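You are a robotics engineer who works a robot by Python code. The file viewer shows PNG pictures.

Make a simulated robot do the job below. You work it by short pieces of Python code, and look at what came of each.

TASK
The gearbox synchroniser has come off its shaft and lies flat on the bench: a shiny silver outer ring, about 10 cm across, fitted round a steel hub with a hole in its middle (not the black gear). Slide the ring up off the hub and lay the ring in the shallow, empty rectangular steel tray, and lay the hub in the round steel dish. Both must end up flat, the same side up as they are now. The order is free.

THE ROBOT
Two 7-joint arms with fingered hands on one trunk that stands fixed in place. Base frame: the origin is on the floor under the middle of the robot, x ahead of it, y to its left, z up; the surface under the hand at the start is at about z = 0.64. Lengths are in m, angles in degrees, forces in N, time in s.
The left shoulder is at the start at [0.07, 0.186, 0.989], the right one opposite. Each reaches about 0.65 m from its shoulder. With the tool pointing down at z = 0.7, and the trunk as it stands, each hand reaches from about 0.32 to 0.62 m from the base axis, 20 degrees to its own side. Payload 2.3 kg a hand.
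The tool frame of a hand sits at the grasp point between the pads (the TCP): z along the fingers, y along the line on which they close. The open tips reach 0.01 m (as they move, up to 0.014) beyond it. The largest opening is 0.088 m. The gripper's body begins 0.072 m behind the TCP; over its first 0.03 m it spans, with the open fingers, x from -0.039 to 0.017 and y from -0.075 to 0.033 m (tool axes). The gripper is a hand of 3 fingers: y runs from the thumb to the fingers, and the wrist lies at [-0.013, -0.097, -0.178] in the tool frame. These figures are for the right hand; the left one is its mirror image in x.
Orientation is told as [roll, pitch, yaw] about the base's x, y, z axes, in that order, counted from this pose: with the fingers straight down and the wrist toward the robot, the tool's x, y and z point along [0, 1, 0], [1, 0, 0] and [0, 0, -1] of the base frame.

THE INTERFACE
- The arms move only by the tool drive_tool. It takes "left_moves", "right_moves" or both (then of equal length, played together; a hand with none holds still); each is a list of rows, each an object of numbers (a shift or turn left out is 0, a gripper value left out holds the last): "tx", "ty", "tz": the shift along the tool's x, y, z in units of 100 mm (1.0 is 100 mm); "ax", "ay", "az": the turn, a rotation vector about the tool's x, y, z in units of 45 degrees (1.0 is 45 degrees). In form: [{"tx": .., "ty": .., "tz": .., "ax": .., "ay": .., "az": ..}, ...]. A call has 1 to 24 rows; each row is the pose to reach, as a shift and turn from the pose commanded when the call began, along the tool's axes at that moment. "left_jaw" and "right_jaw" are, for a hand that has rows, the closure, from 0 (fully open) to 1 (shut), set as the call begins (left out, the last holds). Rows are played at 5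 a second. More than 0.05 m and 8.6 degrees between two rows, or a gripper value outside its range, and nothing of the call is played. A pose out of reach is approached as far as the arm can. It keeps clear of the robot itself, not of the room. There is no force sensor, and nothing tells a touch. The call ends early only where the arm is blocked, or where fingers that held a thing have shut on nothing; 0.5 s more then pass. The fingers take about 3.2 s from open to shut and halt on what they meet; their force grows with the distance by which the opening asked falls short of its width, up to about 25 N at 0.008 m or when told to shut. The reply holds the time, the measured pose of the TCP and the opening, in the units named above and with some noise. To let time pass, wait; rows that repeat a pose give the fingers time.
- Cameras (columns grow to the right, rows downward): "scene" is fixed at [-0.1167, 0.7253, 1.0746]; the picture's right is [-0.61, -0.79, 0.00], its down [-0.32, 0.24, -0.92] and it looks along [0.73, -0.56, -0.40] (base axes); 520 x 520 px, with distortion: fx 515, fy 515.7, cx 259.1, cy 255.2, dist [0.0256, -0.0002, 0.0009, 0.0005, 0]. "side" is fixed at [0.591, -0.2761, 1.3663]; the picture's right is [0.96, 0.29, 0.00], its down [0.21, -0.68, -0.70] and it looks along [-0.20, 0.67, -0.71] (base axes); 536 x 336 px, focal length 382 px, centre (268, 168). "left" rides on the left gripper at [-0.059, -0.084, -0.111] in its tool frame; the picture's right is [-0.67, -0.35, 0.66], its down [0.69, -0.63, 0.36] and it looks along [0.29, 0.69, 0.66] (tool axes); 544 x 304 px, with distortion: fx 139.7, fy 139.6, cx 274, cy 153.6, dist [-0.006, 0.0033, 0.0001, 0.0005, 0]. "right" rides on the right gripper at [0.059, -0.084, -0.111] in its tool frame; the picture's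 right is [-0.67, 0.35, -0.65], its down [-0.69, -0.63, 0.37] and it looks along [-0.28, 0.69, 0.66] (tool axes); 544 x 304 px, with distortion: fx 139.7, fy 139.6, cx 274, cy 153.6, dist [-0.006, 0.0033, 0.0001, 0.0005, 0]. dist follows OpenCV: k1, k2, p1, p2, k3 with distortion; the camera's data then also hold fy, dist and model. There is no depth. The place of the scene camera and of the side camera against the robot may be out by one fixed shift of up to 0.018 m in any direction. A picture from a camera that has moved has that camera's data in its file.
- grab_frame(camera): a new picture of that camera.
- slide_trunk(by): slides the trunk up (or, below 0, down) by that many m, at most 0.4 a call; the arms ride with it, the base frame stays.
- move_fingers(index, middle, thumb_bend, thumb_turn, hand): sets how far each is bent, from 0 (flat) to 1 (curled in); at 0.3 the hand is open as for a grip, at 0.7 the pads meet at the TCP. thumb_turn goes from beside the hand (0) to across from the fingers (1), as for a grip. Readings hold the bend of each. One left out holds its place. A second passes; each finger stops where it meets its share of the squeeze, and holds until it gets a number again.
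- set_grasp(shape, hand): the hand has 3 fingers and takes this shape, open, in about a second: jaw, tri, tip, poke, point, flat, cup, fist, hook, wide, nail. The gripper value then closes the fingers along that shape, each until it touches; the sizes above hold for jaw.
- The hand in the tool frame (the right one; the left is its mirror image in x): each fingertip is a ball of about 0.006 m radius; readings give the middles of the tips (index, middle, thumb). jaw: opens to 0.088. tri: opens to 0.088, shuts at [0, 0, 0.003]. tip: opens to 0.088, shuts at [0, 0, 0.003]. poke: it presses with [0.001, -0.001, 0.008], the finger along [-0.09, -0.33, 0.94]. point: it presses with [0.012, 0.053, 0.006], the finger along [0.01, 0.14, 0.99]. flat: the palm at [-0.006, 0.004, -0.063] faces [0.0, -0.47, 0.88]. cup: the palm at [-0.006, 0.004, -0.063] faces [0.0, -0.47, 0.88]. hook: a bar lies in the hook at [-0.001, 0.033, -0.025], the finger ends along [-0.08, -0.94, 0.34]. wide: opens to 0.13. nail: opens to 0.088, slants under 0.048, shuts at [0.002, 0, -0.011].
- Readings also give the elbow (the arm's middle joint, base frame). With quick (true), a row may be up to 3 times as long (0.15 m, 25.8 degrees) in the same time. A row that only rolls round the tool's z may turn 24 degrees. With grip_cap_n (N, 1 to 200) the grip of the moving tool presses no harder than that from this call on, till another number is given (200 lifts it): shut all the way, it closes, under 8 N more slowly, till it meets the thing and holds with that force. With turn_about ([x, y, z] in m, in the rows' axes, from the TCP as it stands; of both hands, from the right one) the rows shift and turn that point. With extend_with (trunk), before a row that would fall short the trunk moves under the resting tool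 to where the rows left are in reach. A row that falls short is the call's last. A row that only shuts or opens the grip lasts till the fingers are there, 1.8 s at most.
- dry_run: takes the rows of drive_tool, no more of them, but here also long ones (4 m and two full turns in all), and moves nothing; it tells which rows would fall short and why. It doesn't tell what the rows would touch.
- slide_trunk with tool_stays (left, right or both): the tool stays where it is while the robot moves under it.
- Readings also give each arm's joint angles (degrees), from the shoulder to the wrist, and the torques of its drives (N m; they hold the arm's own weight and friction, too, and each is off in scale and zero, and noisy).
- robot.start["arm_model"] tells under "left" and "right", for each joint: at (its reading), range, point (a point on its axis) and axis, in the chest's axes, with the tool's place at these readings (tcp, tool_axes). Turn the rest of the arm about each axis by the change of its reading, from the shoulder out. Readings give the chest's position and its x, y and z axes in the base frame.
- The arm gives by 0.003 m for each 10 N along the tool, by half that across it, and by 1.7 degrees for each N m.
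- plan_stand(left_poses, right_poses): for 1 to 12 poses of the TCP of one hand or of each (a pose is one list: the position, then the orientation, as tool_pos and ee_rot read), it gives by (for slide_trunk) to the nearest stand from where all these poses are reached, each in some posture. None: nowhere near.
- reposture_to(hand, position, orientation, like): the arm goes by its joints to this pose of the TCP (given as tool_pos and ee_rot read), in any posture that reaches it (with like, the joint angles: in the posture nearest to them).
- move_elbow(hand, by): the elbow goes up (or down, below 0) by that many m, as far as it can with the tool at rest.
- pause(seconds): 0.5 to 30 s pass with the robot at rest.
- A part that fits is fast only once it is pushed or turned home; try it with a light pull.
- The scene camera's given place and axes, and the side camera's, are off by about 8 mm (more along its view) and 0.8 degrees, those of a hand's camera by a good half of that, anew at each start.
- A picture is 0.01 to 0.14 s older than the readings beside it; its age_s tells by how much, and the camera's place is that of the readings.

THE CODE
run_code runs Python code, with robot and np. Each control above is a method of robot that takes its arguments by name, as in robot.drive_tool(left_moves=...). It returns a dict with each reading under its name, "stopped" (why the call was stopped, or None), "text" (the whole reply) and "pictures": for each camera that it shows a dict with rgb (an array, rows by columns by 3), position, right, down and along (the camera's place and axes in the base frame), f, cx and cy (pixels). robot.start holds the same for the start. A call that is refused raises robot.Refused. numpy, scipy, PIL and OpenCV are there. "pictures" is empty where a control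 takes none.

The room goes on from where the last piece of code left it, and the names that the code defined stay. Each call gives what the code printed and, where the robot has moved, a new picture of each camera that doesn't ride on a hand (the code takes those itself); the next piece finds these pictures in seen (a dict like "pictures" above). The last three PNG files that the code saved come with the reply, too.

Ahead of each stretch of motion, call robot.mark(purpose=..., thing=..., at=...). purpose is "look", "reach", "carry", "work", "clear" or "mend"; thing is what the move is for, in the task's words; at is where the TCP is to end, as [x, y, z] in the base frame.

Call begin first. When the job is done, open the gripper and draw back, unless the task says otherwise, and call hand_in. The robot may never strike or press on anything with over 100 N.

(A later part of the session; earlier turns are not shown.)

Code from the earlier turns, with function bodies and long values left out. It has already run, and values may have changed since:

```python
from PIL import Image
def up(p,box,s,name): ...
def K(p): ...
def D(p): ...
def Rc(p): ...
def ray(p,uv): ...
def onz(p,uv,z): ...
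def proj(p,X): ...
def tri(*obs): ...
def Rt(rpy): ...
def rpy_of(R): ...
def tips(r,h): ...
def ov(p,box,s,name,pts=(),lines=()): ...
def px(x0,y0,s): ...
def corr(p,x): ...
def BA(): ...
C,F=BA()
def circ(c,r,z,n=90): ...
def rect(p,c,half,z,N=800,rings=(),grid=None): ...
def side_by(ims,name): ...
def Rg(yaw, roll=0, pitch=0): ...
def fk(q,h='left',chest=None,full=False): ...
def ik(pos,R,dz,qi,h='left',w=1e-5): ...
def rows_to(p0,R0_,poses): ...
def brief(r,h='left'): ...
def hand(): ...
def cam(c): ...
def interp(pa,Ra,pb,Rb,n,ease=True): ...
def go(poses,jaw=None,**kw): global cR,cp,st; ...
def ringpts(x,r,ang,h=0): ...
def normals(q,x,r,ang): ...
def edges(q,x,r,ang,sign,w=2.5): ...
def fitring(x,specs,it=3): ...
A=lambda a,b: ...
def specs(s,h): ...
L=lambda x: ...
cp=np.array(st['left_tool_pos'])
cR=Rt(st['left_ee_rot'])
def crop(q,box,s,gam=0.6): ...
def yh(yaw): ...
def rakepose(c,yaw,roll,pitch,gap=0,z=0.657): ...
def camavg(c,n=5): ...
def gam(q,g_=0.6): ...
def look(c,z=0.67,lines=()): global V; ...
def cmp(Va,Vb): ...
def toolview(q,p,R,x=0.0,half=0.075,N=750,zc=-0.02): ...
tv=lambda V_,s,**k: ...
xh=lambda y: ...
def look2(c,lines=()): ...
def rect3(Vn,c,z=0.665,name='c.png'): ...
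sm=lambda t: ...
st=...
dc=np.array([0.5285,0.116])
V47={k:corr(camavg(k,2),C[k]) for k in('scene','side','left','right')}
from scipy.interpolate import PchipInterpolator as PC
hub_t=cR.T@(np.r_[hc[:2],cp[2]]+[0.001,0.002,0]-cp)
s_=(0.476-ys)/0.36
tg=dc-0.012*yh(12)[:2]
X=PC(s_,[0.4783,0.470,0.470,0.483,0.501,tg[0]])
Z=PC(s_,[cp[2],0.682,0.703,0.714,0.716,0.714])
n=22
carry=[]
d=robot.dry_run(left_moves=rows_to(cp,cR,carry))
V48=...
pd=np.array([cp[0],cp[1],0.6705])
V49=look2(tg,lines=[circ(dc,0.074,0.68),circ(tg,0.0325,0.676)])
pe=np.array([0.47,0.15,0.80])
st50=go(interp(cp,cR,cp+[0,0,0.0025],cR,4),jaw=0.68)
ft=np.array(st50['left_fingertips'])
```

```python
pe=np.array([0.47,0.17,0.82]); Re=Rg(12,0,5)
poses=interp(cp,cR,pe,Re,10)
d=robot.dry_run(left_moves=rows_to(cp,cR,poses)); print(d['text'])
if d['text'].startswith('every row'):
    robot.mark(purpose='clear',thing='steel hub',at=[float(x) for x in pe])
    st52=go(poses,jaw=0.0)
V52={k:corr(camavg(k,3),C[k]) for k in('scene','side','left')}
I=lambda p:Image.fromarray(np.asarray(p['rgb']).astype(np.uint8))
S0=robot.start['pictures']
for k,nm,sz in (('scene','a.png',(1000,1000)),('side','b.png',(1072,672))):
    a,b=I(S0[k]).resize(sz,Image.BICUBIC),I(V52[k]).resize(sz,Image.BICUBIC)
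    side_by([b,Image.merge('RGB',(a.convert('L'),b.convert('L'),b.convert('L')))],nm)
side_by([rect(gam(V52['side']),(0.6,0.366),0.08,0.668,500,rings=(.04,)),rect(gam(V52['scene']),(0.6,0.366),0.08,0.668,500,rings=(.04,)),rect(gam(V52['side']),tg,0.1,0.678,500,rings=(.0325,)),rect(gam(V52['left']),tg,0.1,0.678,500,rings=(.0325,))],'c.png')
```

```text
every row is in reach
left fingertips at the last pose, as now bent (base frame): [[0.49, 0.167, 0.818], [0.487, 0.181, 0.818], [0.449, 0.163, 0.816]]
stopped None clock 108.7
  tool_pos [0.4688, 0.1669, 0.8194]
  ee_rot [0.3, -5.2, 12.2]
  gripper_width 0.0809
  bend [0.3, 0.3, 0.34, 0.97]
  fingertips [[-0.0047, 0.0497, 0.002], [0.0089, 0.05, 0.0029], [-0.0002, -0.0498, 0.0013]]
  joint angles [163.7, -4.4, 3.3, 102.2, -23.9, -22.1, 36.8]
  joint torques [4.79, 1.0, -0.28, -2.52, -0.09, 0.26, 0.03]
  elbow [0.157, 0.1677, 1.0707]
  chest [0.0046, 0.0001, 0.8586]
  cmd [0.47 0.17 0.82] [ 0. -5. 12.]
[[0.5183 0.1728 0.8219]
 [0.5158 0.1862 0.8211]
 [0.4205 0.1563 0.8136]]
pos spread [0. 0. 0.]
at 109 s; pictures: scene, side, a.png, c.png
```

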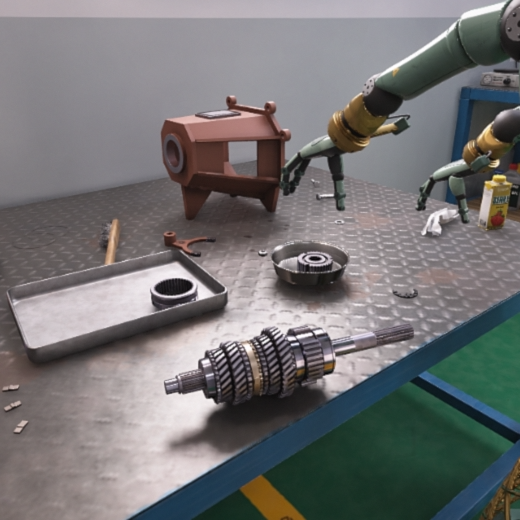

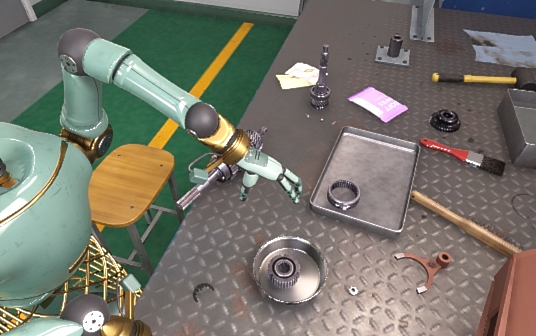

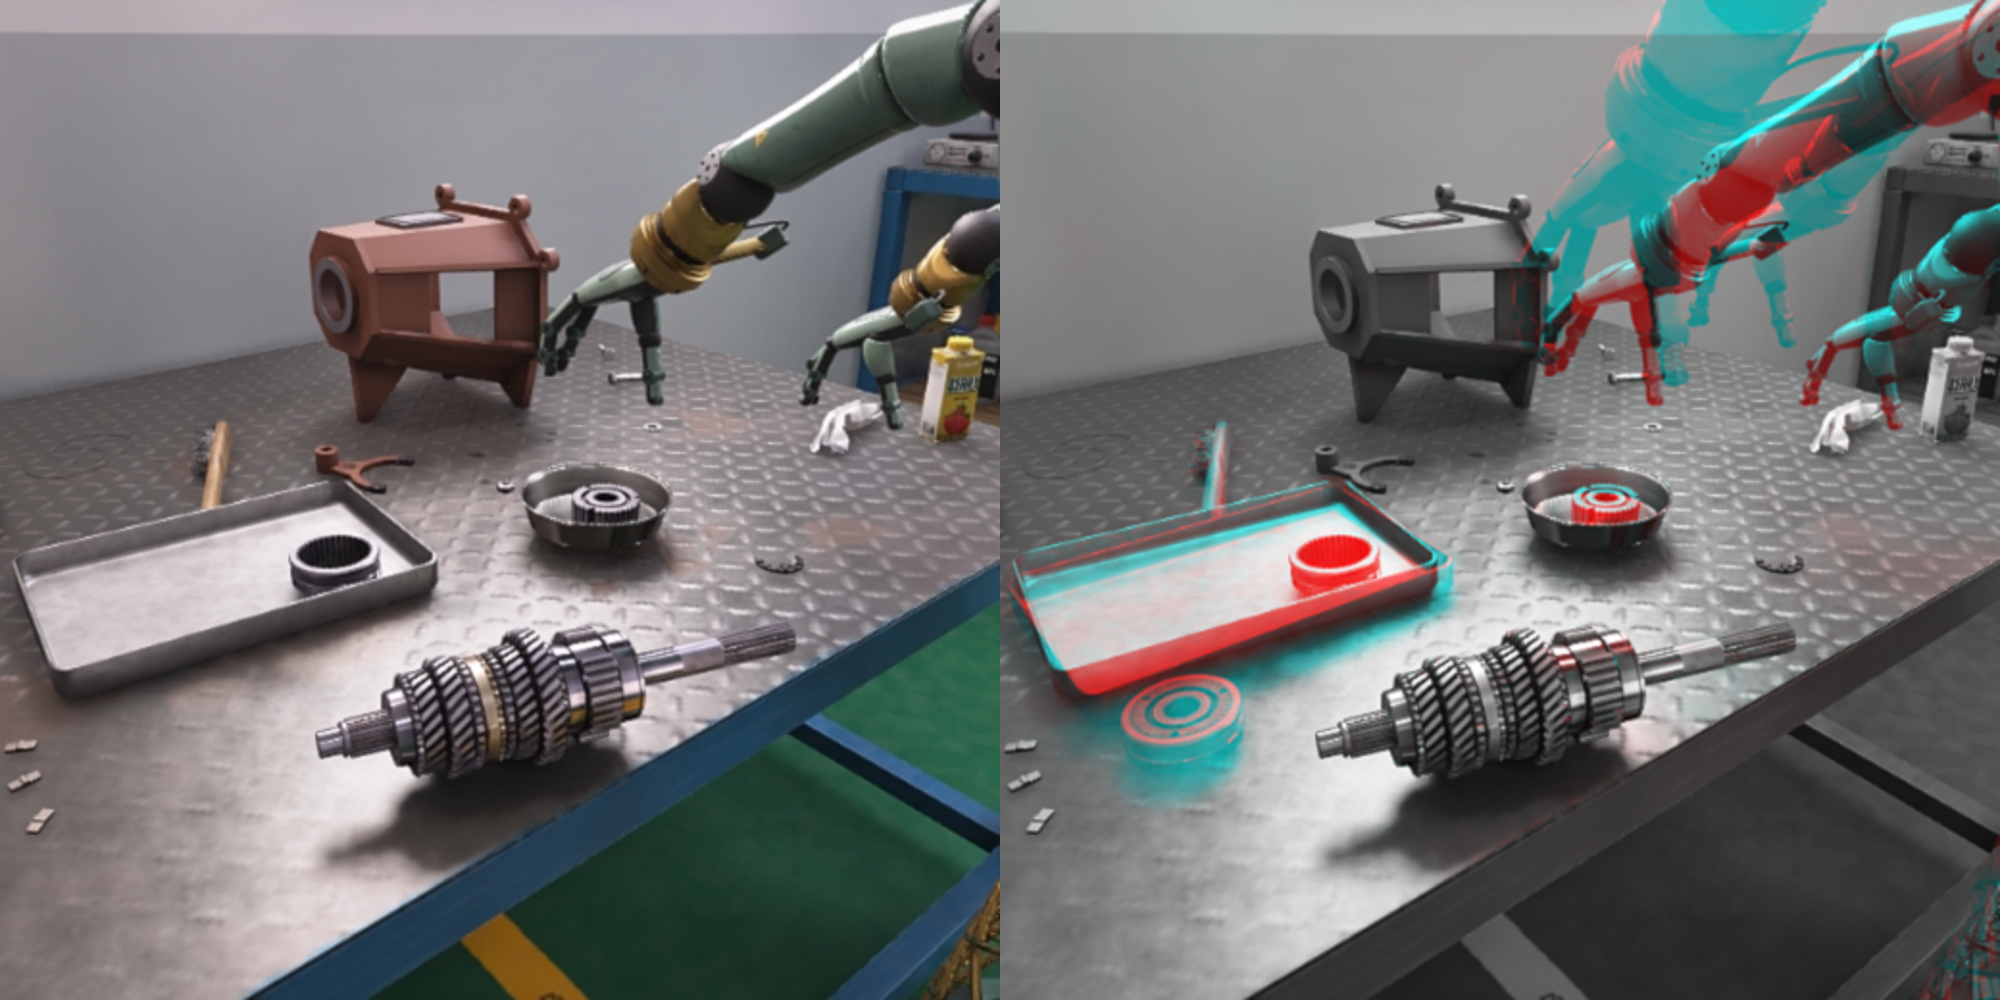

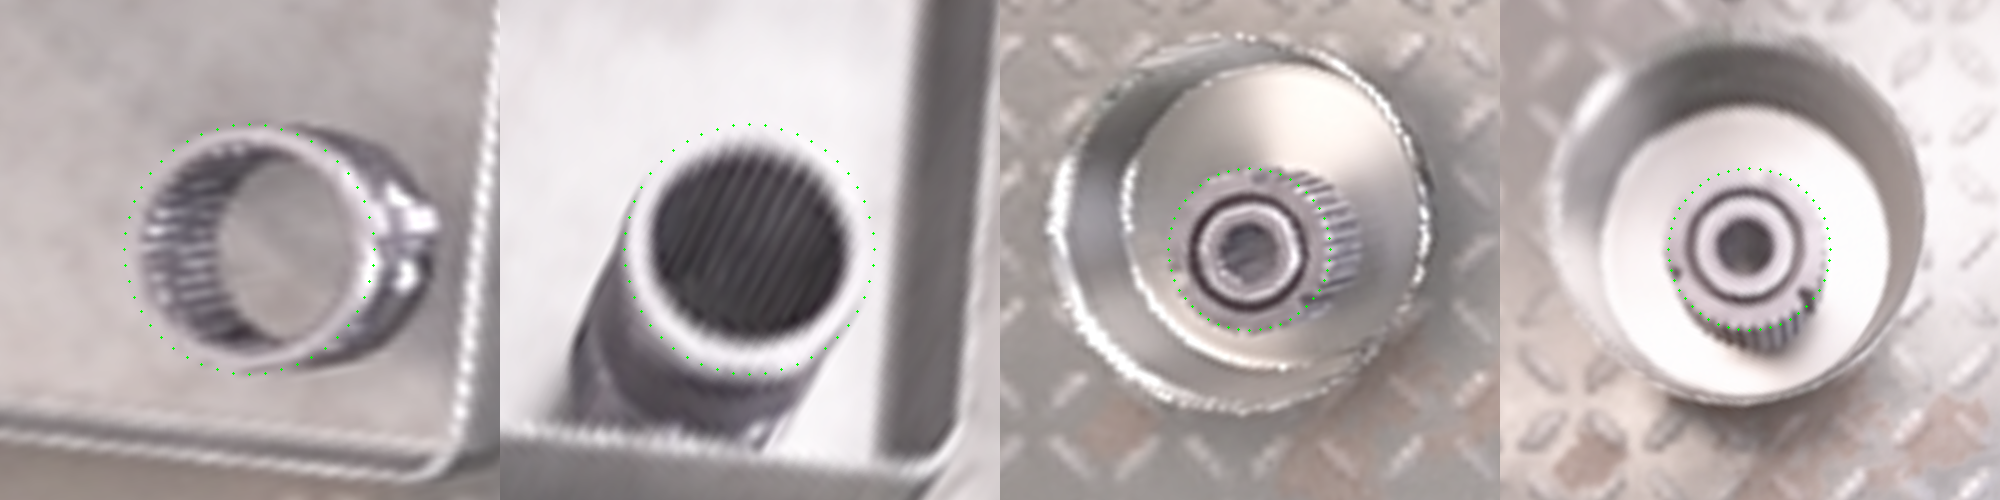

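View /workdir/runs/start0/b.png

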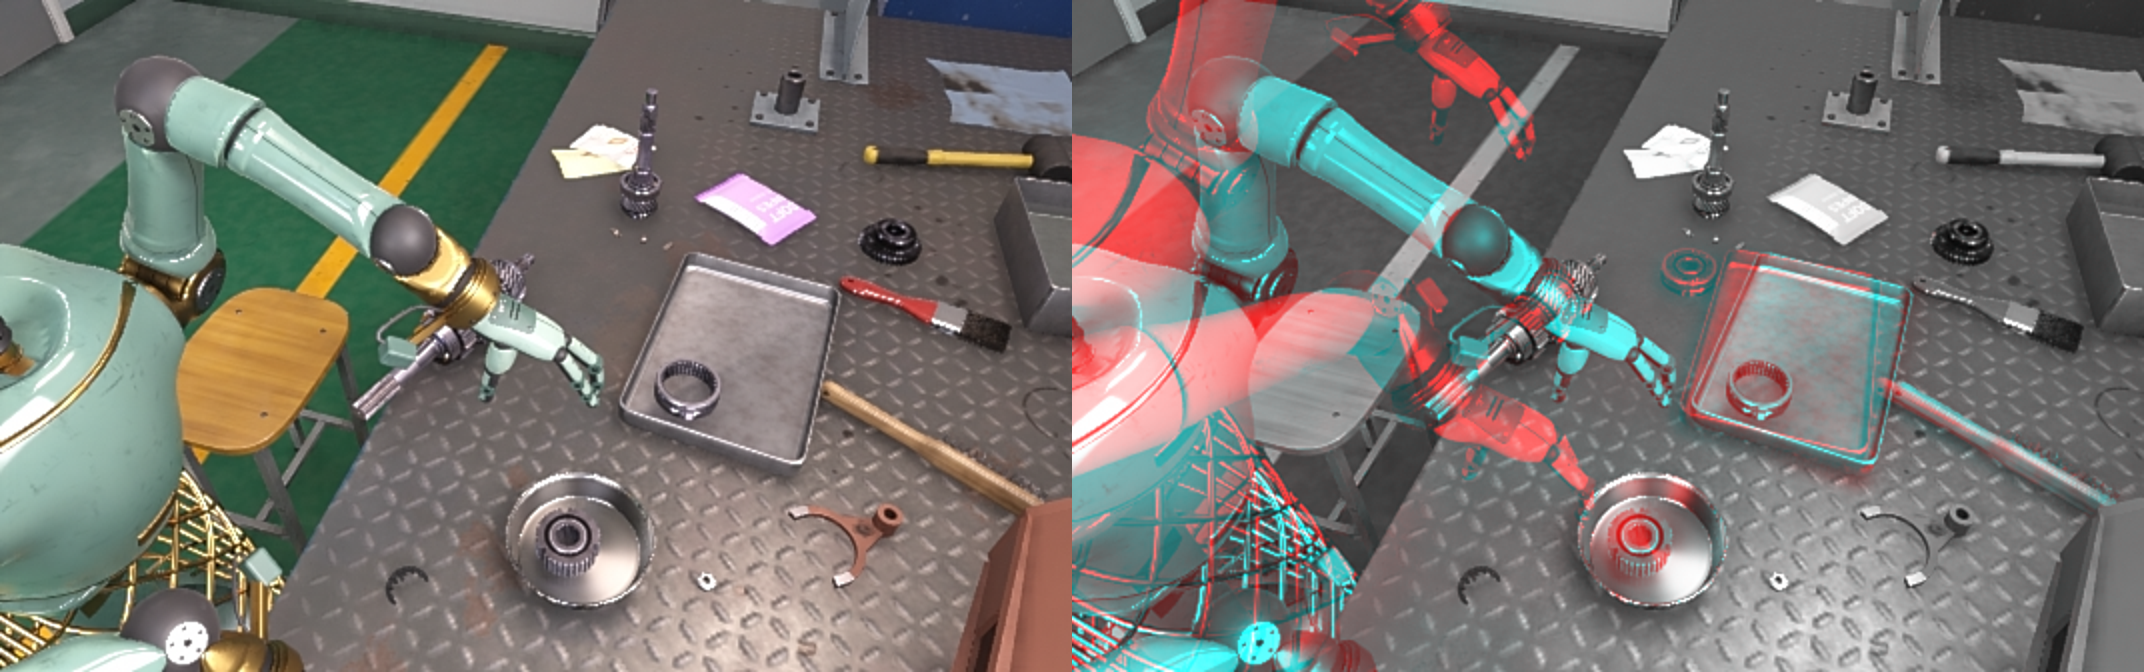

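Request:
hand_in()

```text
Handed in.
```

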